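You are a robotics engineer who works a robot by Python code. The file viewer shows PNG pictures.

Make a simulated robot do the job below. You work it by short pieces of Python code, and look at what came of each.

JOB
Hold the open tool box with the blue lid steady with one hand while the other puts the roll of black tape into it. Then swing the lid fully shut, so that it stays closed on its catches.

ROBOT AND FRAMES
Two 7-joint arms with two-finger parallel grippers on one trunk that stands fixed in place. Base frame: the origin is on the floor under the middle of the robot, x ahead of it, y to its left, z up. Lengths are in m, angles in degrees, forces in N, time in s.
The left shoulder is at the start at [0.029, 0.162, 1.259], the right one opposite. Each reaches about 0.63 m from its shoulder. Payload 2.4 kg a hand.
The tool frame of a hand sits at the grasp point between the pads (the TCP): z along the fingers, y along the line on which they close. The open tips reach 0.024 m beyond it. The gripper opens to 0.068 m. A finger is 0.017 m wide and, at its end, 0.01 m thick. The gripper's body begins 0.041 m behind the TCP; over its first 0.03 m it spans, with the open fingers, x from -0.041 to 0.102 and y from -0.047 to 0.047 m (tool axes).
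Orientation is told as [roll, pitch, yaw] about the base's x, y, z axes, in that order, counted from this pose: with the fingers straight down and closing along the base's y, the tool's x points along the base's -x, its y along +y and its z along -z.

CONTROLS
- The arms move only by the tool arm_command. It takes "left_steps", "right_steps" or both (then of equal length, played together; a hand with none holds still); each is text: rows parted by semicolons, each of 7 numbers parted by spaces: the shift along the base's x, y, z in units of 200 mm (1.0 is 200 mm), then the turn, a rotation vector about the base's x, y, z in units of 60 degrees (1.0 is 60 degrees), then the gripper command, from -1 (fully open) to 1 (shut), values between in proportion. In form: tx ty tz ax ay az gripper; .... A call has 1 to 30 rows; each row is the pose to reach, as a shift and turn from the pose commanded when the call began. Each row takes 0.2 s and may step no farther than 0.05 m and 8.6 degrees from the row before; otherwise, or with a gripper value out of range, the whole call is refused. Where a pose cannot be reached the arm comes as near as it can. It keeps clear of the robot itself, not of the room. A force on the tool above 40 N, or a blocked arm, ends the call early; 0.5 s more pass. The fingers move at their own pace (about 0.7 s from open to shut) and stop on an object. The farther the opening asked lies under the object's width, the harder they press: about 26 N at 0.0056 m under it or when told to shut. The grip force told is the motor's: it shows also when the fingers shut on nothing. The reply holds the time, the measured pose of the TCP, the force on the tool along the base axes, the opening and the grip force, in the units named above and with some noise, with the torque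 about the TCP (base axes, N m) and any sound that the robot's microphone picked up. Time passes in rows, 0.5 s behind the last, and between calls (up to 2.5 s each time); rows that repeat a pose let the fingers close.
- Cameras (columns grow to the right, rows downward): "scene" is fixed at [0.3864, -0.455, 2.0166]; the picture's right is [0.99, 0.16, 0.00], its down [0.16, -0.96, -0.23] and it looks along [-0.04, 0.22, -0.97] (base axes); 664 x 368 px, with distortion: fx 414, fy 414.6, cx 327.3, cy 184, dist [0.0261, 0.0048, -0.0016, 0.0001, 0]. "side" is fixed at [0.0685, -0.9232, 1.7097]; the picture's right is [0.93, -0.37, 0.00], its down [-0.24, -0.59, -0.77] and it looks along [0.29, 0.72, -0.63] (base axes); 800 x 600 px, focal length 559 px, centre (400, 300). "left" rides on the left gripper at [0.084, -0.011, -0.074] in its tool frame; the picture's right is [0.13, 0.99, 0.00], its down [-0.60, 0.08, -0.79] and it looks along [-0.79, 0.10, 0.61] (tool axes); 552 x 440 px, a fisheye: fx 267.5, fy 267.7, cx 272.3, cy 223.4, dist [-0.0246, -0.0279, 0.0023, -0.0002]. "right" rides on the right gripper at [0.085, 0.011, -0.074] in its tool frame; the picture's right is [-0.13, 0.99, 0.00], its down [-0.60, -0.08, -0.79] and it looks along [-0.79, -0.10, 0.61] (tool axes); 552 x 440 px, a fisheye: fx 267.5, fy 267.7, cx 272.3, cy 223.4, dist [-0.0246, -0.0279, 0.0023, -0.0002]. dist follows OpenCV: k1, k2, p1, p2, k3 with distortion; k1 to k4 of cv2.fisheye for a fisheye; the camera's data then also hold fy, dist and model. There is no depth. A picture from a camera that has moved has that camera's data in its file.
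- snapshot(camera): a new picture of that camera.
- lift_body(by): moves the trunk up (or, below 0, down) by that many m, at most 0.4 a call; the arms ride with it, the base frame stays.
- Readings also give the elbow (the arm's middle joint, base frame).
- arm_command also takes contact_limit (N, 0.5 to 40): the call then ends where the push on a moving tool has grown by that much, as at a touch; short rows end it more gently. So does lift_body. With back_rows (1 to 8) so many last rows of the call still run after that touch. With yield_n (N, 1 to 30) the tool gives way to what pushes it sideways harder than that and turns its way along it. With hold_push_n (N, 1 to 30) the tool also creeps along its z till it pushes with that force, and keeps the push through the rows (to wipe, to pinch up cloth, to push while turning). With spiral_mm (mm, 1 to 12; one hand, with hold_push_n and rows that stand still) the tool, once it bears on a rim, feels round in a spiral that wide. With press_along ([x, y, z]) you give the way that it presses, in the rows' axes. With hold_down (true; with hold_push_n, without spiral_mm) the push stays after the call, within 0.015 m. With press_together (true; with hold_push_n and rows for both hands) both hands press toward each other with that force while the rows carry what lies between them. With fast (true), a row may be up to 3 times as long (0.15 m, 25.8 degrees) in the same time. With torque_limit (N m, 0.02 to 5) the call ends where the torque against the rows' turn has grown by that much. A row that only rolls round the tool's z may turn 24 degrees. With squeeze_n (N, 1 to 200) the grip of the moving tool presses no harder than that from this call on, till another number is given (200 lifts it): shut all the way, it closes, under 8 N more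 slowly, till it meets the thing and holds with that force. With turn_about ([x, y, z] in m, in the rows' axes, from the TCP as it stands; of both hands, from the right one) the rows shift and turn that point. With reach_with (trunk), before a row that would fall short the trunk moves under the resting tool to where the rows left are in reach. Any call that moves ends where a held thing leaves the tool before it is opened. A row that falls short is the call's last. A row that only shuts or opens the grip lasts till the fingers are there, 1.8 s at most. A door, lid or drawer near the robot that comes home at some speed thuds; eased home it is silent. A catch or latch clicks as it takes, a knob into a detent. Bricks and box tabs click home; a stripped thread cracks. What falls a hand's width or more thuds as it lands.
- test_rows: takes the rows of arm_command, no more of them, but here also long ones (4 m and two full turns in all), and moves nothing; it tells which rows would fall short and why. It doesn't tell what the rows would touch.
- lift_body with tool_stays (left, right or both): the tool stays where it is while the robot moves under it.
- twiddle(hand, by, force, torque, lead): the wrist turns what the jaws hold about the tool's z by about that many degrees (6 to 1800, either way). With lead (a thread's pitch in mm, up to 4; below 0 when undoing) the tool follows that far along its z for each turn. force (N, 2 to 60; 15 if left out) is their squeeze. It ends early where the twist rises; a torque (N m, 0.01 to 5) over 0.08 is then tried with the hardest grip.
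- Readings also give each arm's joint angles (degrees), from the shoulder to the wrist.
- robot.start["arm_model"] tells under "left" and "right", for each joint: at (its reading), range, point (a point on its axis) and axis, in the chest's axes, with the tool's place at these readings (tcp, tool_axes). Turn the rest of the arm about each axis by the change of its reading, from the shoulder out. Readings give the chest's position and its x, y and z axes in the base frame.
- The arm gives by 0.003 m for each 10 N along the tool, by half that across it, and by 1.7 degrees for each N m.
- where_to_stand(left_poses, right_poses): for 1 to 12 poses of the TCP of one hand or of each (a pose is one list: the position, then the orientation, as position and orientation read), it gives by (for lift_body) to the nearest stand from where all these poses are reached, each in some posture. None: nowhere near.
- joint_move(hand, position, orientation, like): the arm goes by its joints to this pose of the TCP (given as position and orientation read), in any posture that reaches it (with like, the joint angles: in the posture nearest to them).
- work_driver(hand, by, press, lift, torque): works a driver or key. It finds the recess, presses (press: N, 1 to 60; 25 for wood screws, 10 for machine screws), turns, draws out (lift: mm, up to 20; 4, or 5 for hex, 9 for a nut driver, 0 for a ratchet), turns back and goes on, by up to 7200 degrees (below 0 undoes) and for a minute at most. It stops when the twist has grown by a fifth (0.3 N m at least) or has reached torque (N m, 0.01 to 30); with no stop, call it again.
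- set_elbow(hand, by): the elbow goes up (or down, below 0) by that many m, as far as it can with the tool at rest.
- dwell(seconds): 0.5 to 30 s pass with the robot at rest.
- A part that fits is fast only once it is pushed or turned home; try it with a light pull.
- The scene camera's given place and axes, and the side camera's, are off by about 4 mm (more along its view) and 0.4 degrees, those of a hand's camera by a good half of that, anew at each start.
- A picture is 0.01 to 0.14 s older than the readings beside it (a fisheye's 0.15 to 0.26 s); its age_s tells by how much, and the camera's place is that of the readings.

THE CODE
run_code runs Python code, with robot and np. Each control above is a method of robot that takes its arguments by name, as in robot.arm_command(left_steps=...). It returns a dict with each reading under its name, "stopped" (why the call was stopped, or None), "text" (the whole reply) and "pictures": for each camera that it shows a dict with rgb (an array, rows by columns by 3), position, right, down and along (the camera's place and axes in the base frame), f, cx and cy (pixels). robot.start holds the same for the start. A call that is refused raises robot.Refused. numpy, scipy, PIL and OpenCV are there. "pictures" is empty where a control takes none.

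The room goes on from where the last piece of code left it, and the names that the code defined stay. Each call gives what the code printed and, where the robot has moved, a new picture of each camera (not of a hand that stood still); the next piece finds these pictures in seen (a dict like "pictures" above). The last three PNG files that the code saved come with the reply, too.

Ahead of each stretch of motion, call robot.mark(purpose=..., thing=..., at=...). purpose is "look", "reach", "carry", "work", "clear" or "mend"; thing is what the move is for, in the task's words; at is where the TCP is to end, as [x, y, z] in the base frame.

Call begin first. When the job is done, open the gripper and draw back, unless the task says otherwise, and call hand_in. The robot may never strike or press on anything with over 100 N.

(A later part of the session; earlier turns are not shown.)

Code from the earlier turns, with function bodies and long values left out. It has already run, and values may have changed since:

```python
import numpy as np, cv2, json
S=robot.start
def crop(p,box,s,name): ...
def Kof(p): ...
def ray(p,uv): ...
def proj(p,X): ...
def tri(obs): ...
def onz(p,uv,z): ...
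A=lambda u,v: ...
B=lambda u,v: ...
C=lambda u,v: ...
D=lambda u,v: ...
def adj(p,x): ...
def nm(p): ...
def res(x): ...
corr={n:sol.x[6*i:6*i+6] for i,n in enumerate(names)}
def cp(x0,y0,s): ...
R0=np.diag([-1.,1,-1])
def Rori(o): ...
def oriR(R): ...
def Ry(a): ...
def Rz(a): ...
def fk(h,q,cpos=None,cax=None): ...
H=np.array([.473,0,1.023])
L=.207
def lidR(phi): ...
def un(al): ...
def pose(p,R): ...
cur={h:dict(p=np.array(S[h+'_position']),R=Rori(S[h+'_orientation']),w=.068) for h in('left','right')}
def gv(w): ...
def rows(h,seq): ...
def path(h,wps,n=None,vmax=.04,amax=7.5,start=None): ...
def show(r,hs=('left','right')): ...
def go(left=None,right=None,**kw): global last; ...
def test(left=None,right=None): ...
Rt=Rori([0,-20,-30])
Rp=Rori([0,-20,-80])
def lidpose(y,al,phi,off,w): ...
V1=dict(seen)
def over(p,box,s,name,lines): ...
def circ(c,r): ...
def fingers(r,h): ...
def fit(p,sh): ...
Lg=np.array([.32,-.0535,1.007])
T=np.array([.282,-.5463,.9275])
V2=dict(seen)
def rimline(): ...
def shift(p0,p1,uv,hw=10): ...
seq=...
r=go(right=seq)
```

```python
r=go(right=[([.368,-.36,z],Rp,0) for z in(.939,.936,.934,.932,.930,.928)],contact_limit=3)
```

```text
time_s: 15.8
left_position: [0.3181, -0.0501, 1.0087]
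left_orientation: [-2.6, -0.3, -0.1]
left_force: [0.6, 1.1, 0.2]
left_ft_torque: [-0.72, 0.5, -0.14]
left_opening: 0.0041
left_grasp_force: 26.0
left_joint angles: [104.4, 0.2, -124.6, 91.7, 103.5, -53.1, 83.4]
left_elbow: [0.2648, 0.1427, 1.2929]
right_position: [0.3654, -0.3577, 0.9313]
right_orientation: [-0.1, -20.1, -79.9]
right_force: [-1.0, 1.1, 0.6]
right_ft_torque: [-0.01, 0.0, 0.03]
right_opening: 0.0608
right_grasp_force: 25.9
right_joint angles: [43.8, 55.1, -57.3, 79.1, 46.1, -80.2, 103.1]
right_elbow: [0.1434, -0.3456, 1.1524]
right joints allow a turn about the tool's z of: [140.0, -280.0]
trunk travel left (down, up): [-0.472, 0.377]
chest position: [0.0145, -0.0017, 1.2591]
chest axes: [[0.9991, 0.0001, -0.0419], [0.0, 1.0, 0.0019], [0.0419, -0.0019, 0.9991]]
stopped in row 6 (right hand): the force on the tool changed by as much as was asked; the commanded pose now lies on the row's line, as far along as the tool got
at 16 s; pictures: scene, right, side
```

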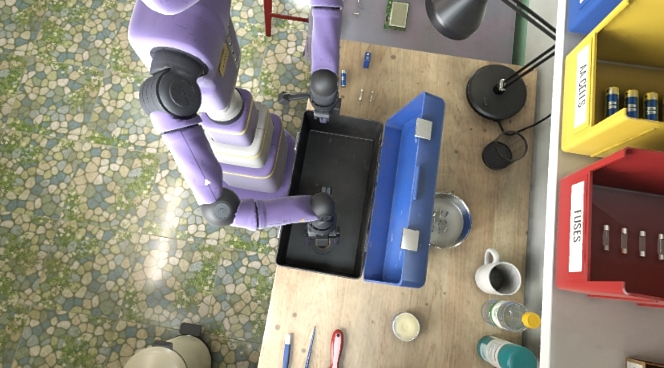

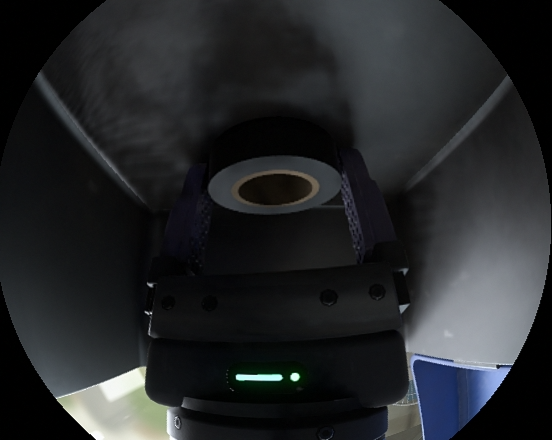

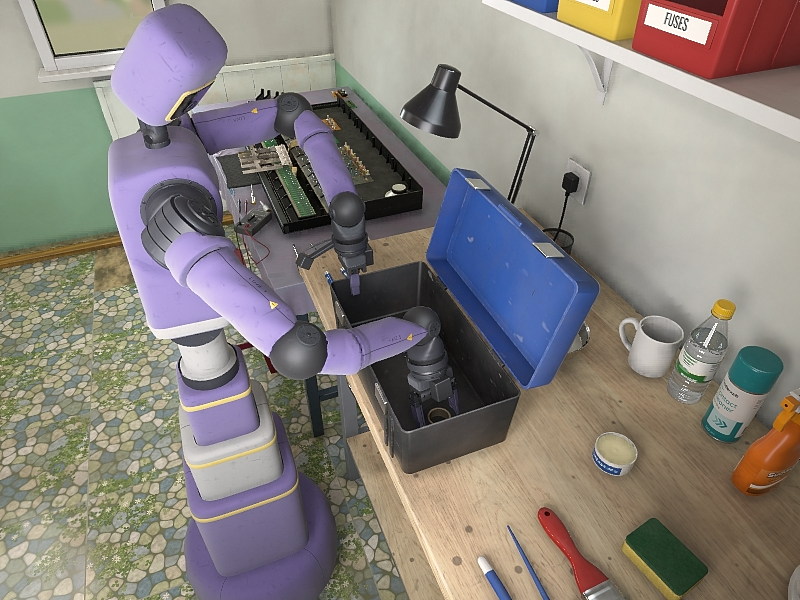

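```python
cur['right']=dict(p=np.array([.368,-.36,.9313]),R=Rp,w=0)
def lR(phi,psi): return Ry(-(90+phi))@Rori([0,psi,-90])
print(lR(0,30).round(2))
Y=-.26
def pinch(al,w,dn=.014,dr=.003,psi=0):
    u,n=un(al);return (H+(L+dr)*u+dn*n+[0,Y,0],lR(90-al,psi),w)
def support(al,phi,psi,d,w=.068):
    u,n=un(al);R=lR(phi,psi);return (H+L*u+[0,Y,0]+w/2*R[:,1]+(d-.024)*R[:,2],R,w)
seq=[([.368,-.355,1.06],Rp,.068),([.40,-.30,1.16],lR(-50,-10),.05),pinch(105,.045,dn=-.06),pinch(105,.045),pinch(90,0),pinch(75,0),pinch(60,0),support(52,14,5,.046),support(40,8,15,.04),support(20,-5,30,.03),support(5,-20,45,.02),support(3,-20,45,-.03),([.26,-.27,1.13],lR(-50,30),.0),([.29,-.252,1.11],lR(-80,10),.0),([.29,-.252,1.085],lR(-80,10),.0),([.25,-.3,1.2],lR(-80,10),.0)]
test(left=[(Lg,R0,0)]*7+[([.27,0.06,1.13],R0,.04)]*(len(seq)-7),right=seq)
crop(S['pictures']['side'],(455,160,610,300),8,'a.png')
```

```text
[[-0.5   0.    0.87]
 [ 0.87  0.    0.5 ]
 [ 0.    1.   -0.  ]]
every row is in reach
at 16 s; pictures: scene, side, a.png
```

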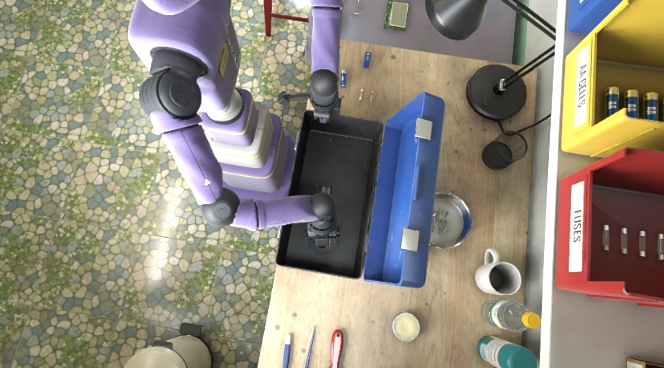

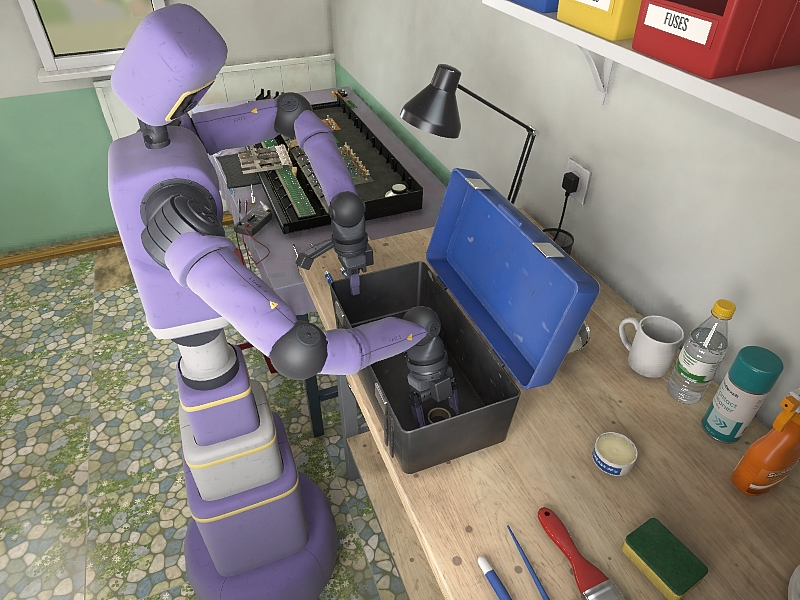

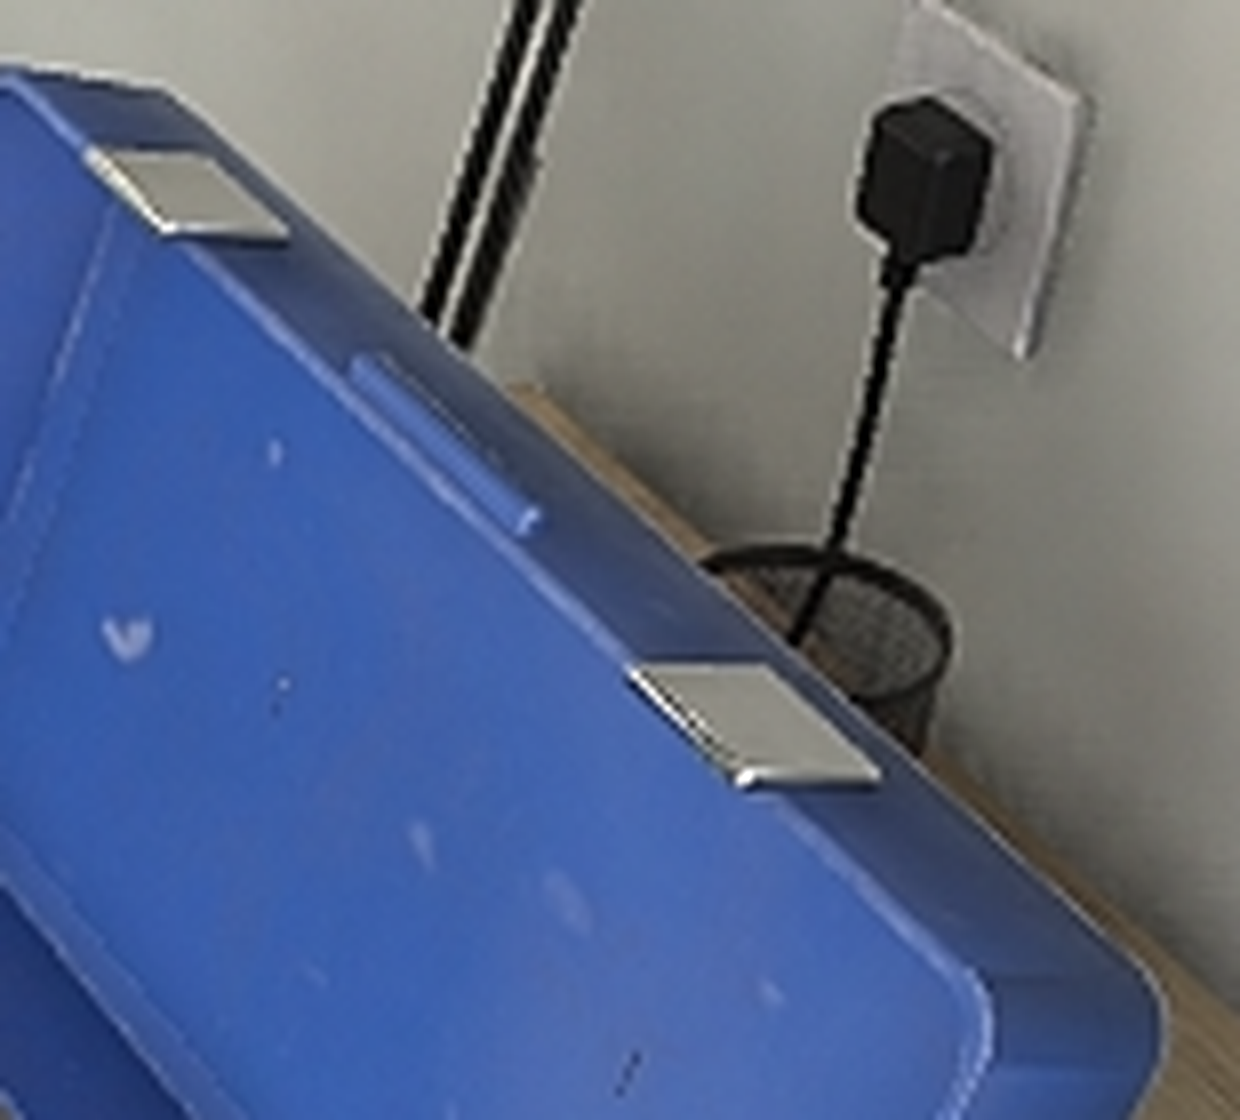

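```python
robot.mark(purpose='clear',thing='roll of black tape',at=[.368,-.36,.9313])
p0=cur['right']['p'].copy()
r=go(right=[(p0,Rp,.068),(p0,Rp,.068)])
assert r['right_opening']>.066
pre=pinch(105,.04,dn=-.05)
robot.mark(purpose='reach',thing='blue lid (its free edge)',at=pinch(105,.04)[0].round(3).tolist())
seq=path('right',[([.368,-.355,1.04],Rp,.068),([.40,-.305,1.16],lR(-52,-10),.05),pre])
print(len(seq))
r=go(right=seq)
```

```text
time_s: 16.6
left_position: [0.3182, -0.05, 1.0087]
left_orientation: [-2.6, -0.3, -0.2]
left_force: [-1.3, 1.8, 0.0]
left_mean force: [-0.84, 0.9, 0.05]
left_ft_torque: [-0.59, -0.23, -0.1]
left_opening: 0.004
left_grasp_force: 25.9
left_joint angles: [104.4, 0.1, -124.6, 91.7, 103.4, -53.0, 83.4]
left_elbow: [0.2648, 0.1427, 1.2929]
right_position: [0.3658, -0.3579, 0.9311]
right_orientation: [-0.2, -20.0, -79.9]
right_force: [0.6, -0.6, -0.2]
right_mean force: [0.16, -0.02, 0.22]
right_ft_torque: [-0.02, -0.01, -0.01]
right_opening: 0.0682
right_grasp_force: 0.0
right_joint angles: [43.9, 55.0, -57.3, 78.7, 46.1, -80.2, 102.9]
right_elbow: [0.1434, -0.3456, 1.1524]
right joints allow a turn about the tool's z of: [140.0, -280.0]
trunk travel left (down, up): [-0.472, 0.377]
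chest position: [0.0145, -0.0016, 1.2591]
chest axes: [[0.9991, 0.0001, -0.0419], [0.0, 1.0, 0.0018], [0.0419, -0.0018, 0.9991]]
14
time_s: 19.9
left_position: [0.3183, -0.05, 1.0087]
left_orientation: [-2.7, -0.5, -0.2]
left_force: [-1.4, 1.5, 0.2]
left_ft_torque: [-0.52, -0.25, -0.08]
left_opening: 0.004
left_grasp_force: 26.0
left_joint angles: [104.4, 0.1, -124.7, 91.6, 103.4, -53.0, 83.5]
left_elbow: [0.2668, 0.1431, 1.2962]
right_position: [0.4776, -0.2577, 1.2416]
right_orientation: [74.7, -0.2, -90.2]
right_force: [-0.6, 0.0, -0.2]
right_ft_torque: [0.0, -0.01, 0.0]
right_opening: 0.0403
right_grasp_force: 0.0
right_joint angles: [51.9, 60.9, -32.2, 113.0, 31.7, -56.9, 133.9]
right_elbow: [0.1394, -0.3636, 1.1945]
right joints allow a turn about the tool's z of: [130.0, -360.0]
trunk travel left (down, up): [-0.472, 0.377]
chest position: [0.0147, -0.0013, 1.2595]
chest axes: [[0.9991, 0.0001, -0.0419], [0.0, 1.0, 0.0016], [0.0419, -0.0016, 0.9991]]
at 20 s; pictures: scene, right, side
```

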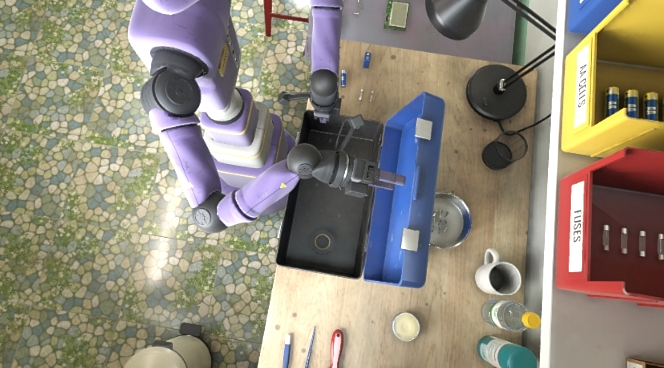

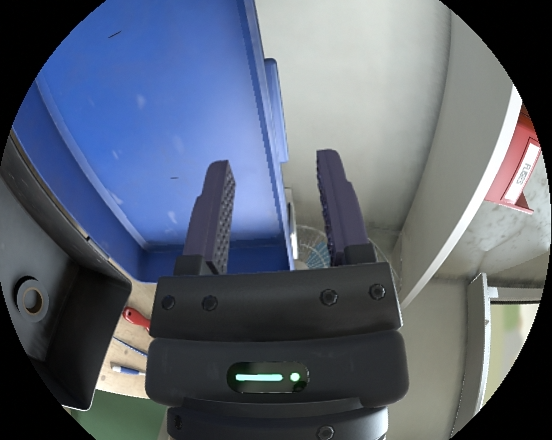

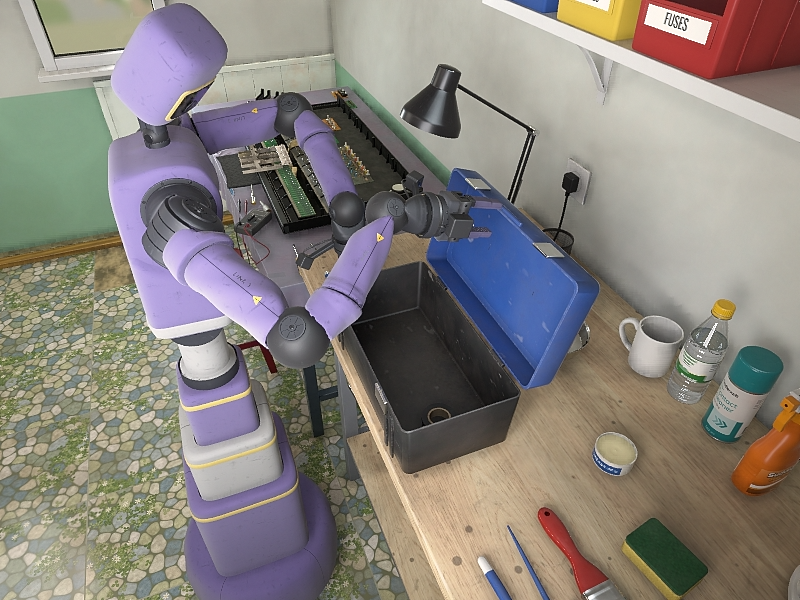

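```python
V3=dict(seen)
def lidpt(al,rr,nn,y): u,n=un(al);return H+rr*u+nn*n+[0,y,0]
def poly(ps,k=15): return np.concatenate([np.linspace(ps[i],ps[i+1],k) for i in range(len(ps)-1)])
def lidlines(al):
    o=[]
    for nn,ins,col in((0,0,(0,255,0)),(.045,.005,(255,0,0))):
        o.append((poly([lidpt(al,rr,nn,y) for rr,y in((.003+ins,-.45+ins),(L-ins,-.45+ins),(L-ins,-.052-ins),(.003+ins,-.052-ins),(.003+ins,-.45+ins))],40),col))
    return o
over(V3['right'],(0,0,380,330),3,'a.png',lidlines(105)+fingers(r,'right')+[(poly(rimline()[2:4]),(0,255,255))])
over(V3['right'],(215,0,345,280),5,'b.png',[])
over(adj(V3['side'],corr['side']),(480,200,620,410),6,'c.png',lidlines(105))
```

```text
at 20 s; pictures: a.png, b.png, c.png
```

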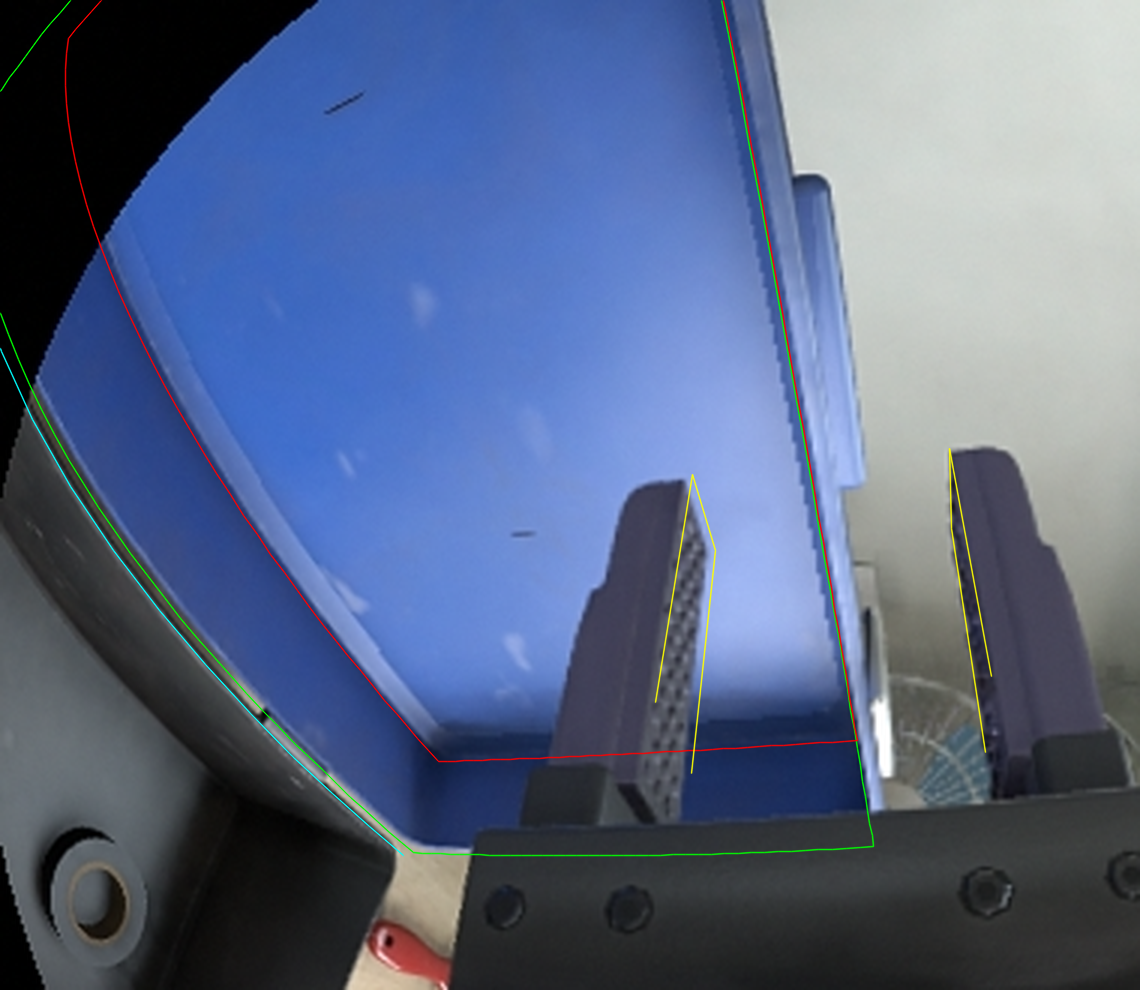

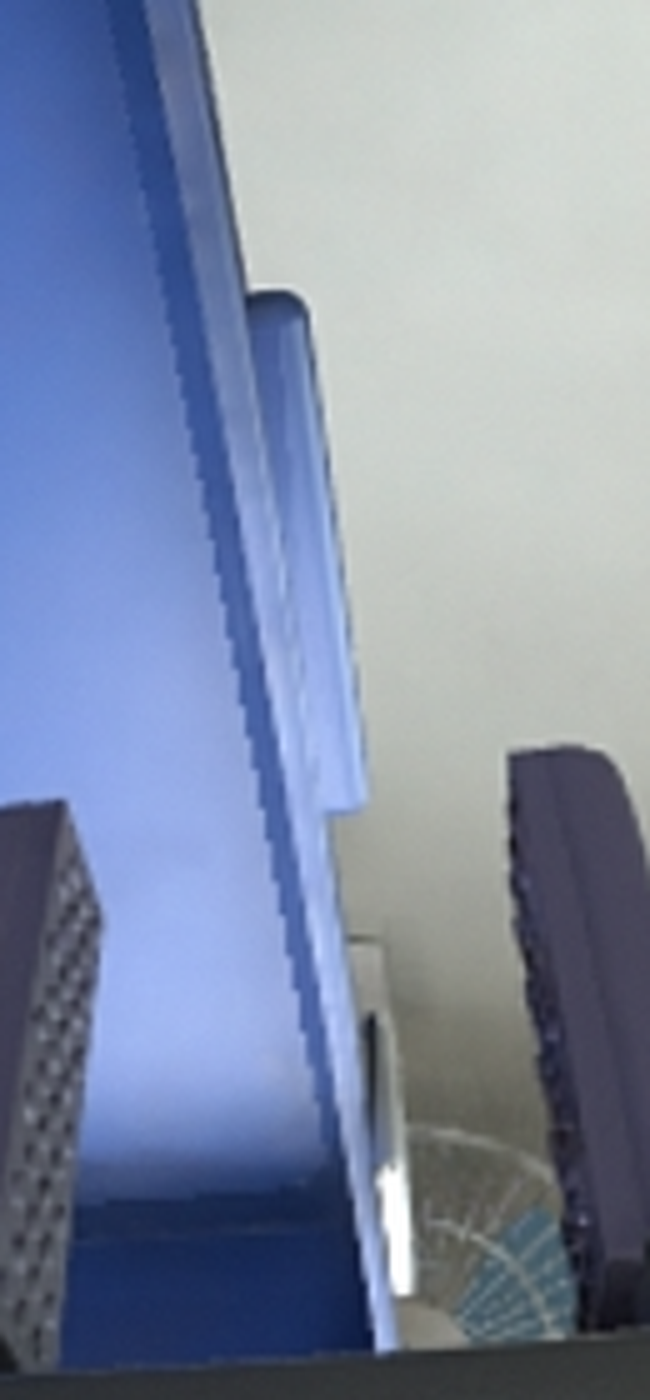

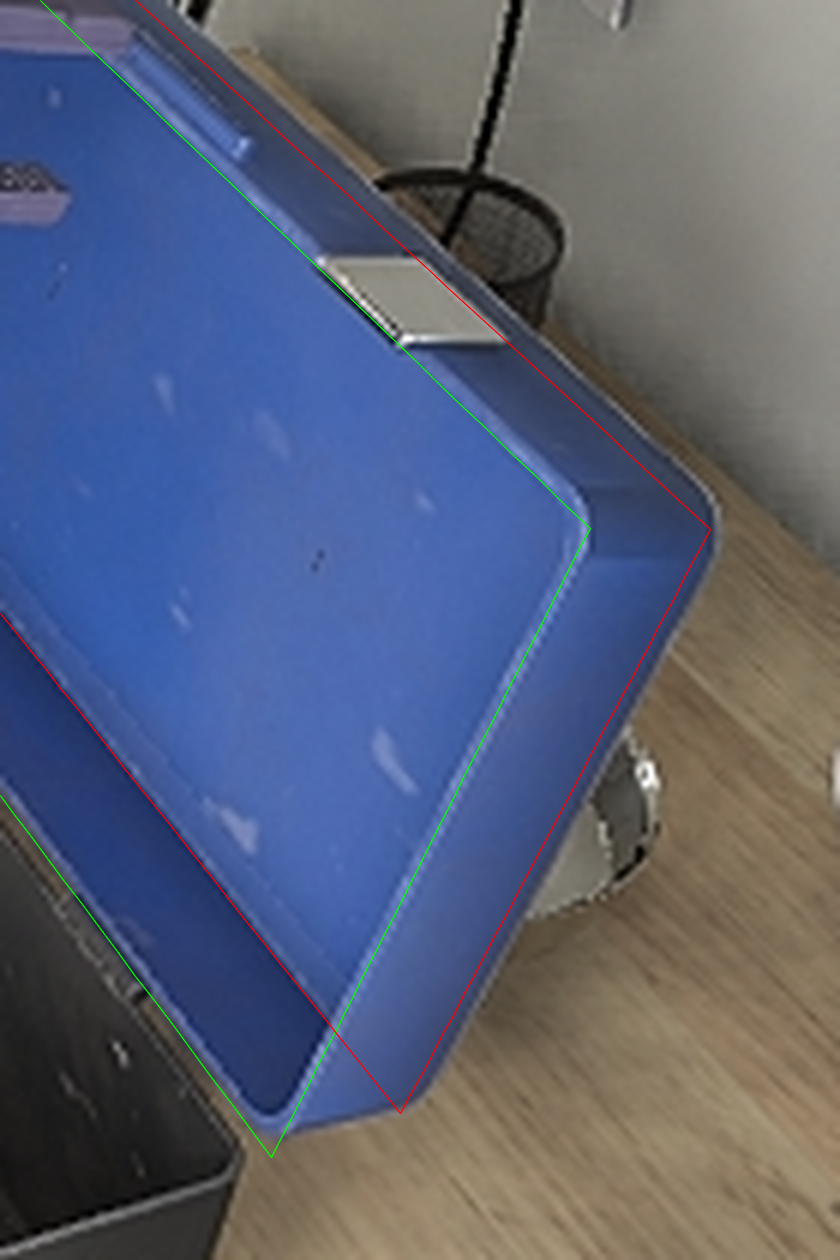

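```python
u,n=un(105)
Pg=H+.209*u+.012*n+[0,Y,0];Rg=lR(-18,0)
seq=path('right',[(Pg,Rg,.03)],vmax=.02)
r=go(right=seq+[(Pg,Rg,0),(Pg,Rg,0)],squeeze_n=12)
```

```text
time_s: 22.6
left_position: [0.3184, -0.05, 1.0087]
left_orientation: [-2.7, -0.6, -0.2]
left_force: [-1.0, 0.0, -0.2]
left_mean force: [-0.63, 1.69, 0.2]
left_ft_torque: [-0.76, -0.52, 0.12]
left_opening: 0.004
left_grasp_force: 26.1
left_joint angles: [104.4, -0.1, -124.7, 91.7, 103.2, -52.9, 83.8]
left_elbow: [0.2657, 0.137, 1.2962]
right_position: [0.5374, -0.2582, 1.2253]
right_orientation: [71.8, 0.1, -90.1]
right_force: [2.4, 0.4, 5.9]
right_mean force: [2.64, -1.17, 6.42]
right_ft_torque: [0.04, 0.1, 0.06]
right_opening: 0.0122
right_grasp_force: 10.2
right_joint angles: [61.5, 49.4, -38.9, 92.0, 33.6, -52.1, 123.5]
right_elbow: [0.1854, -0.3347, 1.1909]
right joints allow a turn about the tool's z of: [120.0, -360.0]
trunk travel left (down, up): [-0.472, 0.377]
chest position: [0.0161, -0.0026, 1.2604]
chest axes: [[0.9991, 0.0001, -0.0422], [0.0, 1.0, 0.0011], [0.0422, -0.0011, 0.9991]]
at 23 s; pictures: scene, right, side
```

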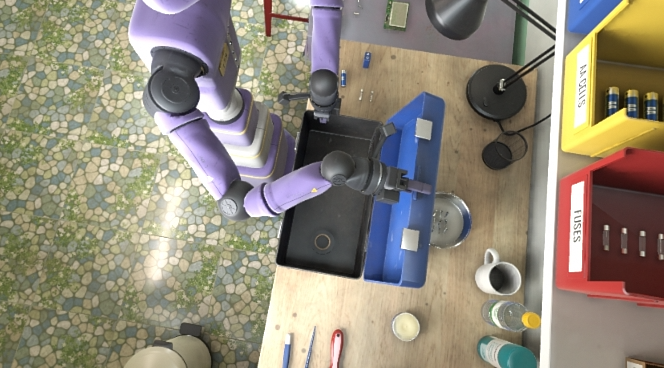

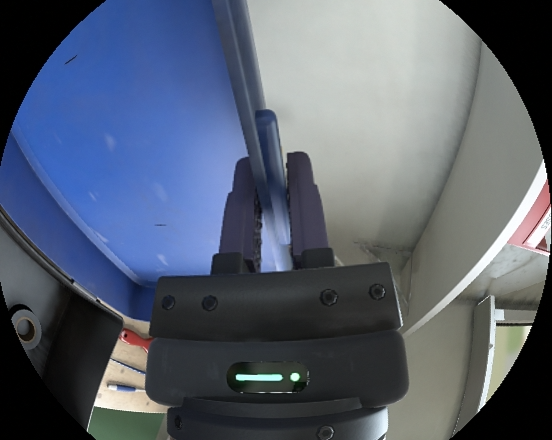

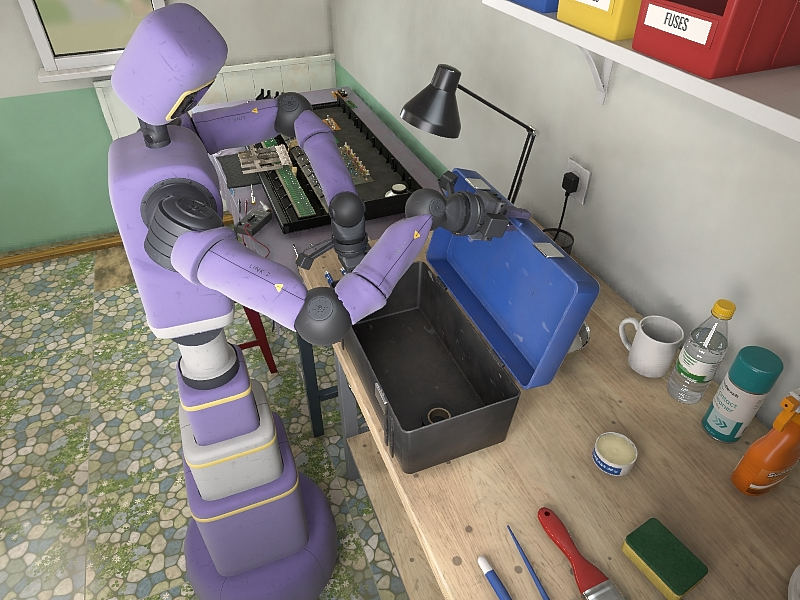

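```python
H2=np.array([.475,0,1.023])
def swing(p,R,da,w): return (H2+Ry(-da)@(p-H2),Ry(-da)@R,w)
p1=Pg+.001*u
seq=[swing(p1,Rg,da,0) for da in(2,5,9,13.5,18,22.5,27,31.5,35.5,38)]
robot.mark(purpose='work',thing='blue lid (swing it shut)',at=seq[-1][0].round(3).tolist())
r=go(right=seq,yield_n=4)
print(seq[-1][0],oriR(seq[-1][1]))
```

```text
time_s: 25.0
left_position: [0.3184, -0.0503, 1.0087]
left_orientation: [-2.6, 0.1, -0.2]
left_force: [0.2, 0.8, -0.4]
left_ft_torque: [-0.68, 0.45, -0.15]
left_opening: 0.0039
left_grasp_force: 25.2
left_joint angles: [104.3, 0.2, -124.5, 91.5, 103.8, -53.2, 83.1]
left_elbow: [0.2691, 0.1422, 1.296]
right_position: [0.4019, -0.2576, 1.2207]
right_orientation: [109.1, -0.2, -89.8]
right_force: [0.8, -0.7, -6.1]
right_ft_torque: [0.05, 0.31, 0.01]
right_opening: 0.0119
right_grasp_force: 10.5
right_joint angles: [-1.3, 42.7, 4.5, 128.8, -27.1, -24.2, 156.5]
right_elbow: [0.0464, -0.3236, 1.0834]
right joints allow a turn about the tool's z of: [130.0, -360.0]
trunk travel left (down, up): [-0.472, 0.377]
chest position: [0.0165, -0.0031, 1.2599]
chest axes: [[0.9991, 0.0, -0.0424], [0.0001, 1.0, 0.0022], [0.0424, -0.0022, 0.9991]]
[ 0.4024165  -0.26        1.21976347] [110.   0. -90.]
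at 25 s; pictures: scene, right, side
```

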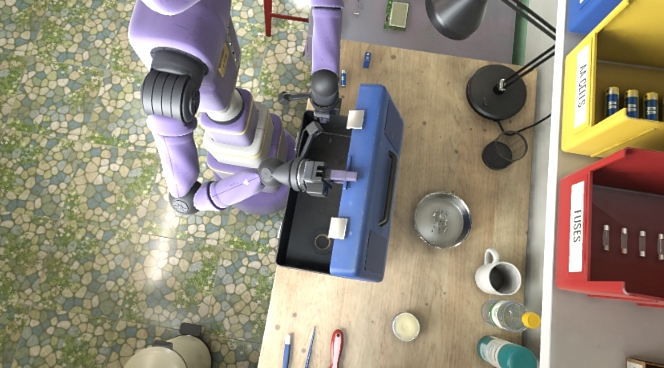

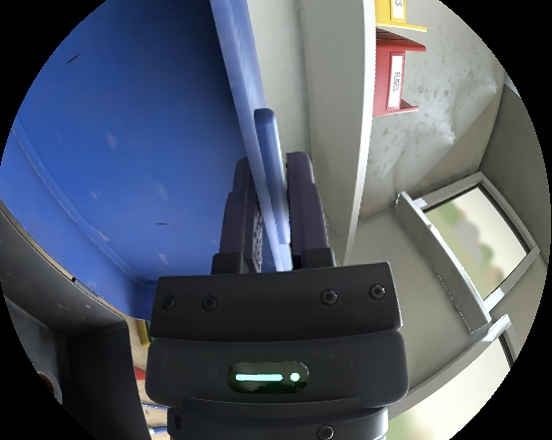

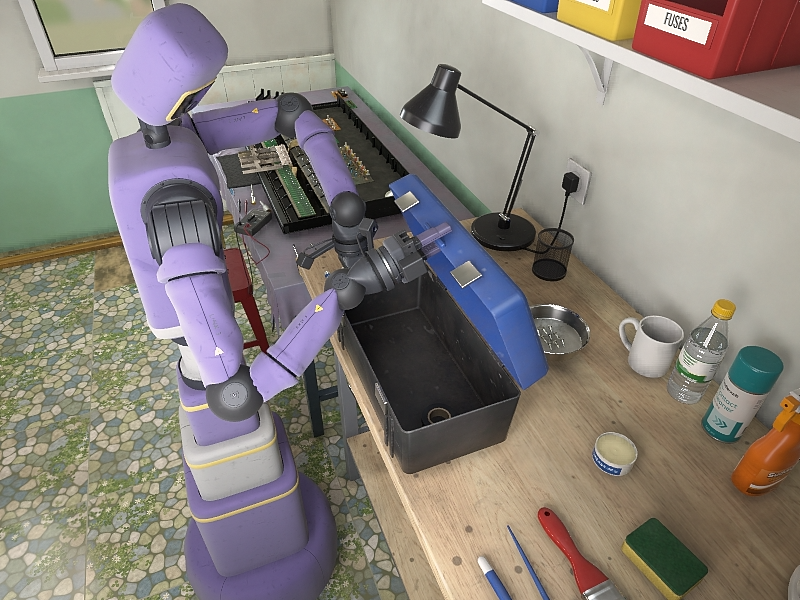

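```python
H=np.array([.4775,0,1.023]);L=.2075;Y=-.2576
pc,Rc=cur['right']['p'].copy(),cur['right']['R'].copy()
u,n=un(67);print((pc-H)@u,(pc-H)@n)
p2=pc-.0012*u
tail=[support(50,15,3,.044),support(35,5,18,.038),support(18,-8,32,.03),support(5,-18,40,.018),support(3,-20,40,-.03),([.26,-.27,1.13],lR(-50,30),.0),([.29,-.252,1.11],lR(-80,10),.0),([.29,-.252,1.085],lR(-80,10),.0)]
seq=[swing(p2,Rc,da,0) for da in(0,6,12)]+tail
test(left=[(Lg,R0,0.04),([.305,-.052,1.075],R0,.04)]+[([.27,0.05,1.14],R0,.068)]*(len(seq)-2),right=seq)
for s in seq: print(np.round(s[0],3),oriR(s[1]).round())
over(adj(seen['side'],corr['side']),(310,150,620,480),3,'c.png',lidlines(67)+[(rimline(),(0,255,255))])
```

```text
0.21152308284133653 0.0076573771813249186
every row is in reach
[ 0.402 -0.258  1.22 ] [109.  -0. -90.]
[ 0.382 -0.258  1.211] [115.  -0. -90.]
[ 0.363 -0.258  1.2  ] [121.  -0. -90.]
[ 0.355 -0.257  1.22 ] [105.  -1. -87.]
[ 0.318 -0.253  1.177] [ 95.  -2. -72.]
[ 0.29  -0.254  1.12 ] [ 83.   4. -58.]
[ 0.277 -0.261  1.075] [ 76.  11. -51.]
[ 0.243 -0.292  1.08 ] [ 74.  13. -52.]
[ 0.26 -0.27  1.13] [ 44.  23. -70.]
[ 0.29  -0.252  1.11 ] [ 10.  10. -88.]
[ 0.29  -0.252  1.085] [ 10.  10. -88.]
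at 25 s; pictures: scene, side, c.png
```

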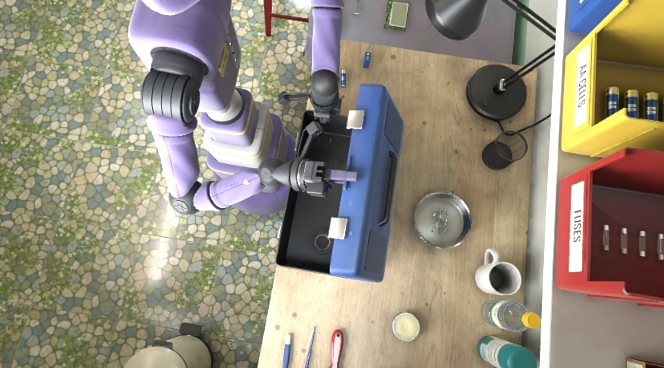

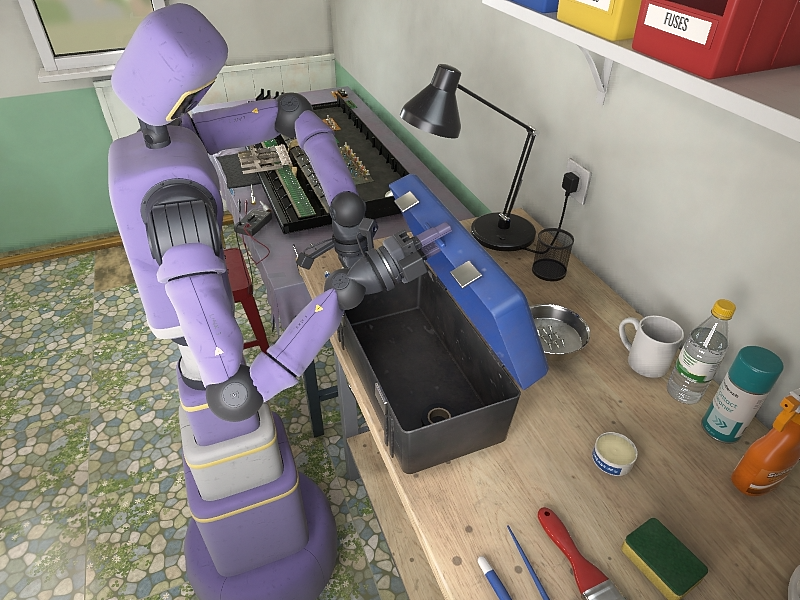

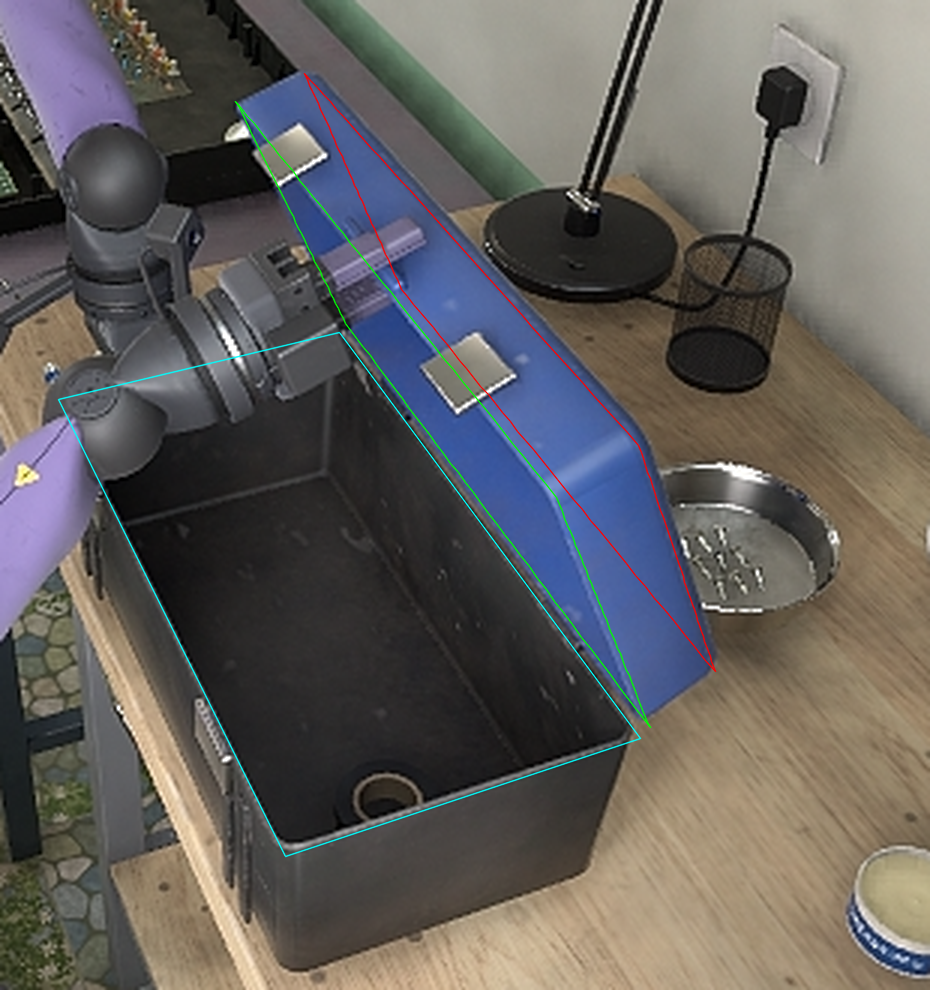

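```python
robot.mark(purpose='clear',thing='tool box (left hand leaves the way of the lid)',at=[.27,.05,1.14])
r=go(left=[(Lg,R0,.04)]*4,right=[(p2,Rc,0)]*4)
assert r['left_opening']>.03
ls=path('left',[([.312,-.051,1.062],R0,.04),([.27,0.05,1.14],R0,.068)],n=8)
ls+= [ls[-1]]*1
rs=[swing(p2,Rc,da,0) for da in(0,0,0,.5,2,4.5,7.5,10.3,12)]
r=go(left=ls,right=rs)
```

```text
time_s: 25.9
left_position: [0.3175, -0.0517, 1.0088]
left_orientation: [-1.4, -0.3, -0.2]
left_force: [0.4, 0.5, -0.1]
left_mean force: [0.16, 0.19, 0.04]
left_ft_torque: [-0.03, -0.02, 0.0]
left_opening: 0.04
left_grasp_force: 0.0
left_joint angles: [104.4, -0.6, -124.7, 91.0, 103.9, -54.1, 83.4]
left_elbow: [0.2648, 0.1386, 1.2986]
right_position: [0.4022, -0.2575, 1.2209]
right_orientation: [108.9, 0.0, -90.1]
right_force: [-1.4, 0.7, -3.8]
right_mean force: [-0.11, 0.29, -4.22]
right_ft_torque: [0.0, 0.33, 0.08]
right_opening: 0.0119
right_grasp_force: 10.9
right_joint angles: [-0.8, 42.7, 4.0, 128.7, -26.9, -24.7, 156.3]
right_elbow: [0.045, -0.3248, 1.0868]
left joints allow a turn about the tool's z of: [250.0, -100.0]
right joints allow a turn about the tool's z of: [130.0, -360.0]
trunk travel left (down, up): [-0.472, 0.377]
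chest position: [0.0146, -0.0035, 1.2595]
chest axes: [[0.9991, 0.0, -0.0415], [0.0, 1.0, 0.0021], [0.0415, -0.0021, 0.9991]]
time_s: 28.2
left_position: [0.2678, 0.0518, 1.1418]
left_orientation: [-2.0, -0.4, -0.4]
left_force: [-0.2, -0.2, 0.2]
left_ft_torque: [-0.01, -0.02, 0.01]
left_opening: 0.0659
left_grasp_force: 0.1
left_joint angles: [129.6, 30.6, -117.0, 125.2, 113.7, -66.2, 82.1]
left_elbow: [0.211, 0.2654, 1.3847]
right_position: [0.3604, -0.2581, 1.2009]
right_orientation: [121.0, 0.1, -90.3]
right_force: [-0.4, -1.8, -4.0]
right_ft_torque: [0.0, 0.27, -0.01]
right_opening: 0.0119
right_grasp_force: 10.2
right_joint angles: [-8.7, 15.6, 16.4, 127.4, -34.6, 3.3, 146.7]
right_elbow: [0.0121, -0.2323, 1.0302]
left joints allow a turn about the tool's z of: [260.0, -120.0]
right joints allow a turn about the tool's z of: [130.0, -360.0]
trunk travel left (down, up): [-0.472, 0.377]
chest position: [0.0142, -0.0031, 1.2592]
chest axes: [[0.9992, -0.0001, -0.0412], [0.0002, 1.0, 0.0017], [0.0412, -0.0017, 0.9991]]
at 28 s; pictures: scene, right, left, side
```

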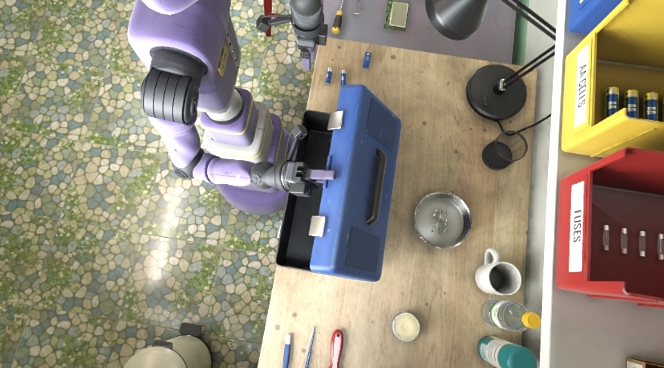

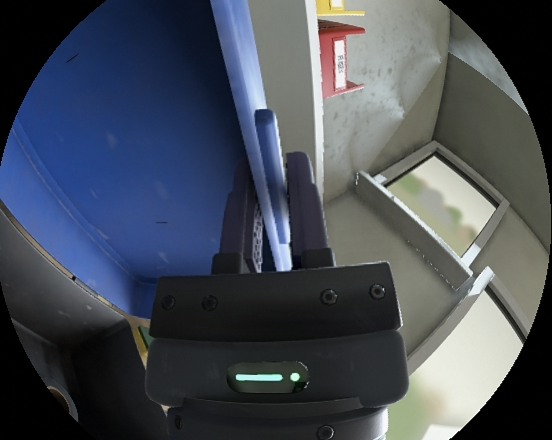

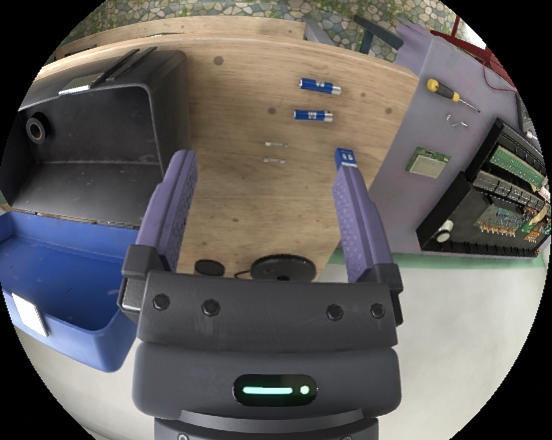

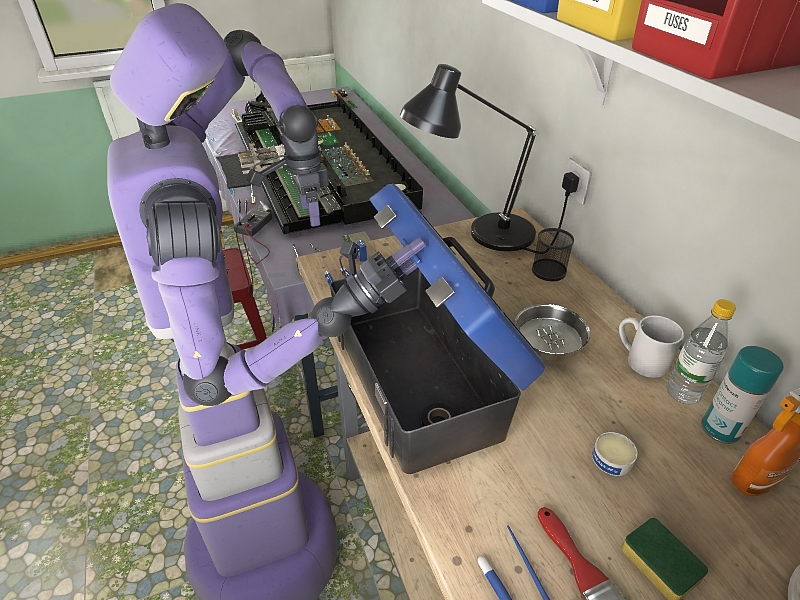

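```python
robot.mark(purpose='work',thing='blue lid (ease it down on the lower finger)',at=[.277,-.261,1.075])
c=dict(cur['right'])
r=go(right=[(c['p'],c['R'],.032)])
seq=path('right',[support(50,15,3,.044,.055),support(43,10,10,.041),support(35,5,18,.038)],vmax=.02,amax=6)
print(len(seq))
r=go(right=seq)
```

```text
time_s: 29.3
left_position: [0.268, 0.0539, 1.1452]
left_orientation: [-2.0, -0.4, -0.4]
left_force: [-0.1, 0.1, 0.1]
left_mean force: [0.41, 0.25, -0.01]
left_ft_torque: [0.01, 0.02, -0.03]
left_opening: 0.0659
left_grasp_force: 0.0
left_joint angles: [129.5, 30.4, -117.0, 124.9, 113.8, -66.3, 81.9]
left_elbow: [0.2139, 0.2639, 1.3808]
right_position: [0.3607, -0.2559, 1.2014]
right_orientation: [121.0, 0.2, -90.3]
right_force: [-1.3, 0.8, -0.1]
right_mean force: [-0.86, -0.62, -0.71]
right_ft_torque: [0.0, 0.04, 0.06]
right_opening: 0.0314
right_grasp_force: 0.0
right_joint angles: [-8.5, 15.6, 16.4, 127.2, -34.4, 3.3, 146.7]
right_elbow: [0.0113, -0.2345, 1.0297]
right joints allow a turn about the tool's z of: [130.0, -360.0]
trunk travel left (down, up): [-0.473, 0.377]
chest position: [0.0137, -0.001, 1.2594]
chest axes: [[0.9992, 0.0002, -0.0403], [-0.0002, 1.0, 0.0004], [0.0403, -0.0004, 0.9992]]
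7
time_s: 31.3
left_position: [0.2672, 0.0535, 1.1428]
left_orientation: [-2.0, -0.4, -0.4]
left_force: [0.3, 1.0, 0.9]
left_ft_torque: [0.01, 0.02, 0.0]
left_opening: 0.0659
left_grasp_force: 0.0
left_joint angles: [129.5, 30.5, -116.9, 124.8, 113.9, -66.4, 81.8]
left_elbow: [0.2105, 0.2641, 1.3805]
right_position: [0.3157, -0.2543, 1.1789]
right_orientation: [95.5, -1.4, -73.3]
right_force: [-1.3, 0.5, -1.0]
right_ft_torque: [-0.03, -0.09, -0.56]
right_opening: 0.068
right_grasp_force: 0.1
right_joint angles: [-45.3, 50.5, 35.3, 139.5, -2.7, -4.3, 150.1]
right_elbow: [-0.0603, -0.3585, 1.146]
right joints allow a turn about the tool's z of: [110.0, -360.0]
trunk travel left (down, up): [-0.473, 0.377]
chest position: [0.0131, -0.0007, 1.2584]
chest axes: [[0.9992, -0.0001, -0.0399], [0.0002, 1.0, 0.0012], [0.0399, -0.0012, 0.9992]]
at 31 s; pictures: scene, right, side
```

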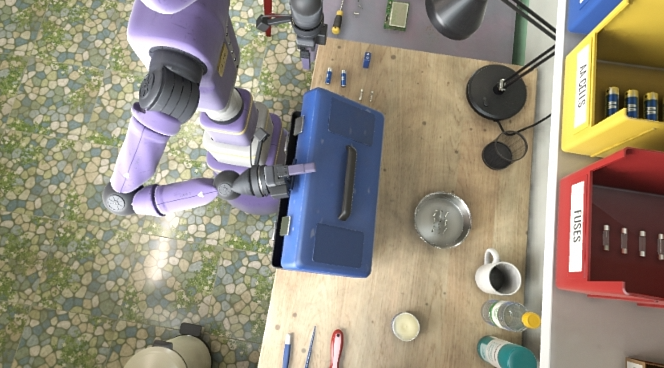

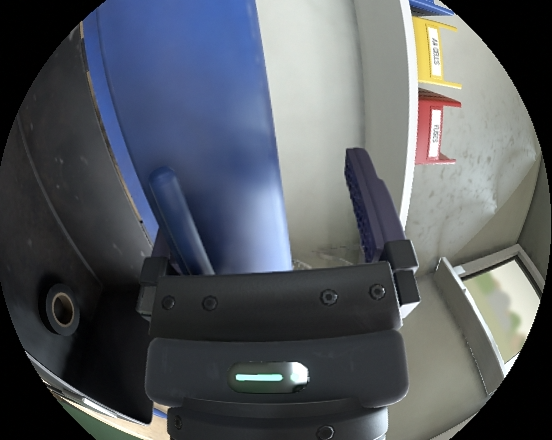

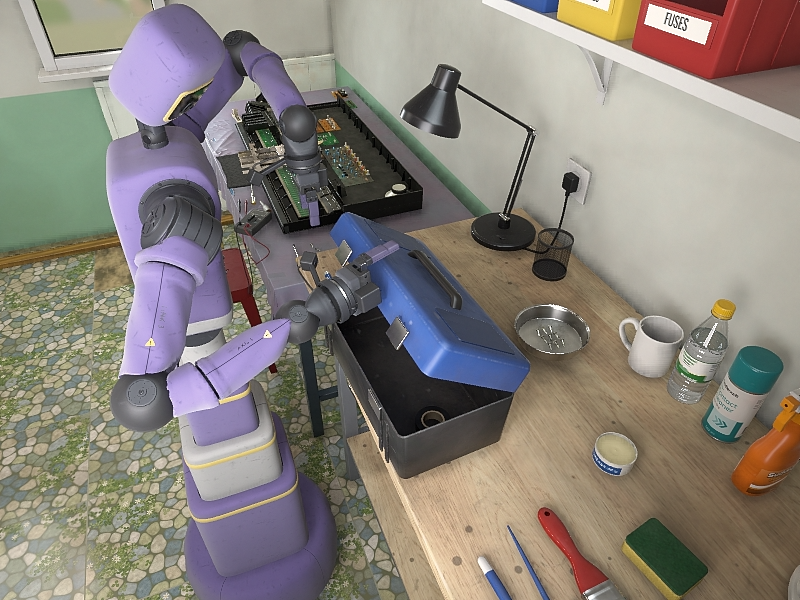

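```python
V4=dict(seen);rr=robot.snapshot(camera='left');V4['left']=rr['pictures']['left'];print(rr['text'])
ll=lidlines(35)+[(poly(rimline()),(0,255,255))]
over(adj(V4['side'],corr['side']),(280,190,560,500),4,'a.png',ll)
over(adj(V4['scene'],corr['scene']),(230,70,410,290),5,'b.png',ll)
over(V4['left'],(0,20,240,300),4,'c.png',ll)
```

```text
taken
at 31 s; pictures: a.png, b.png, c.png
```

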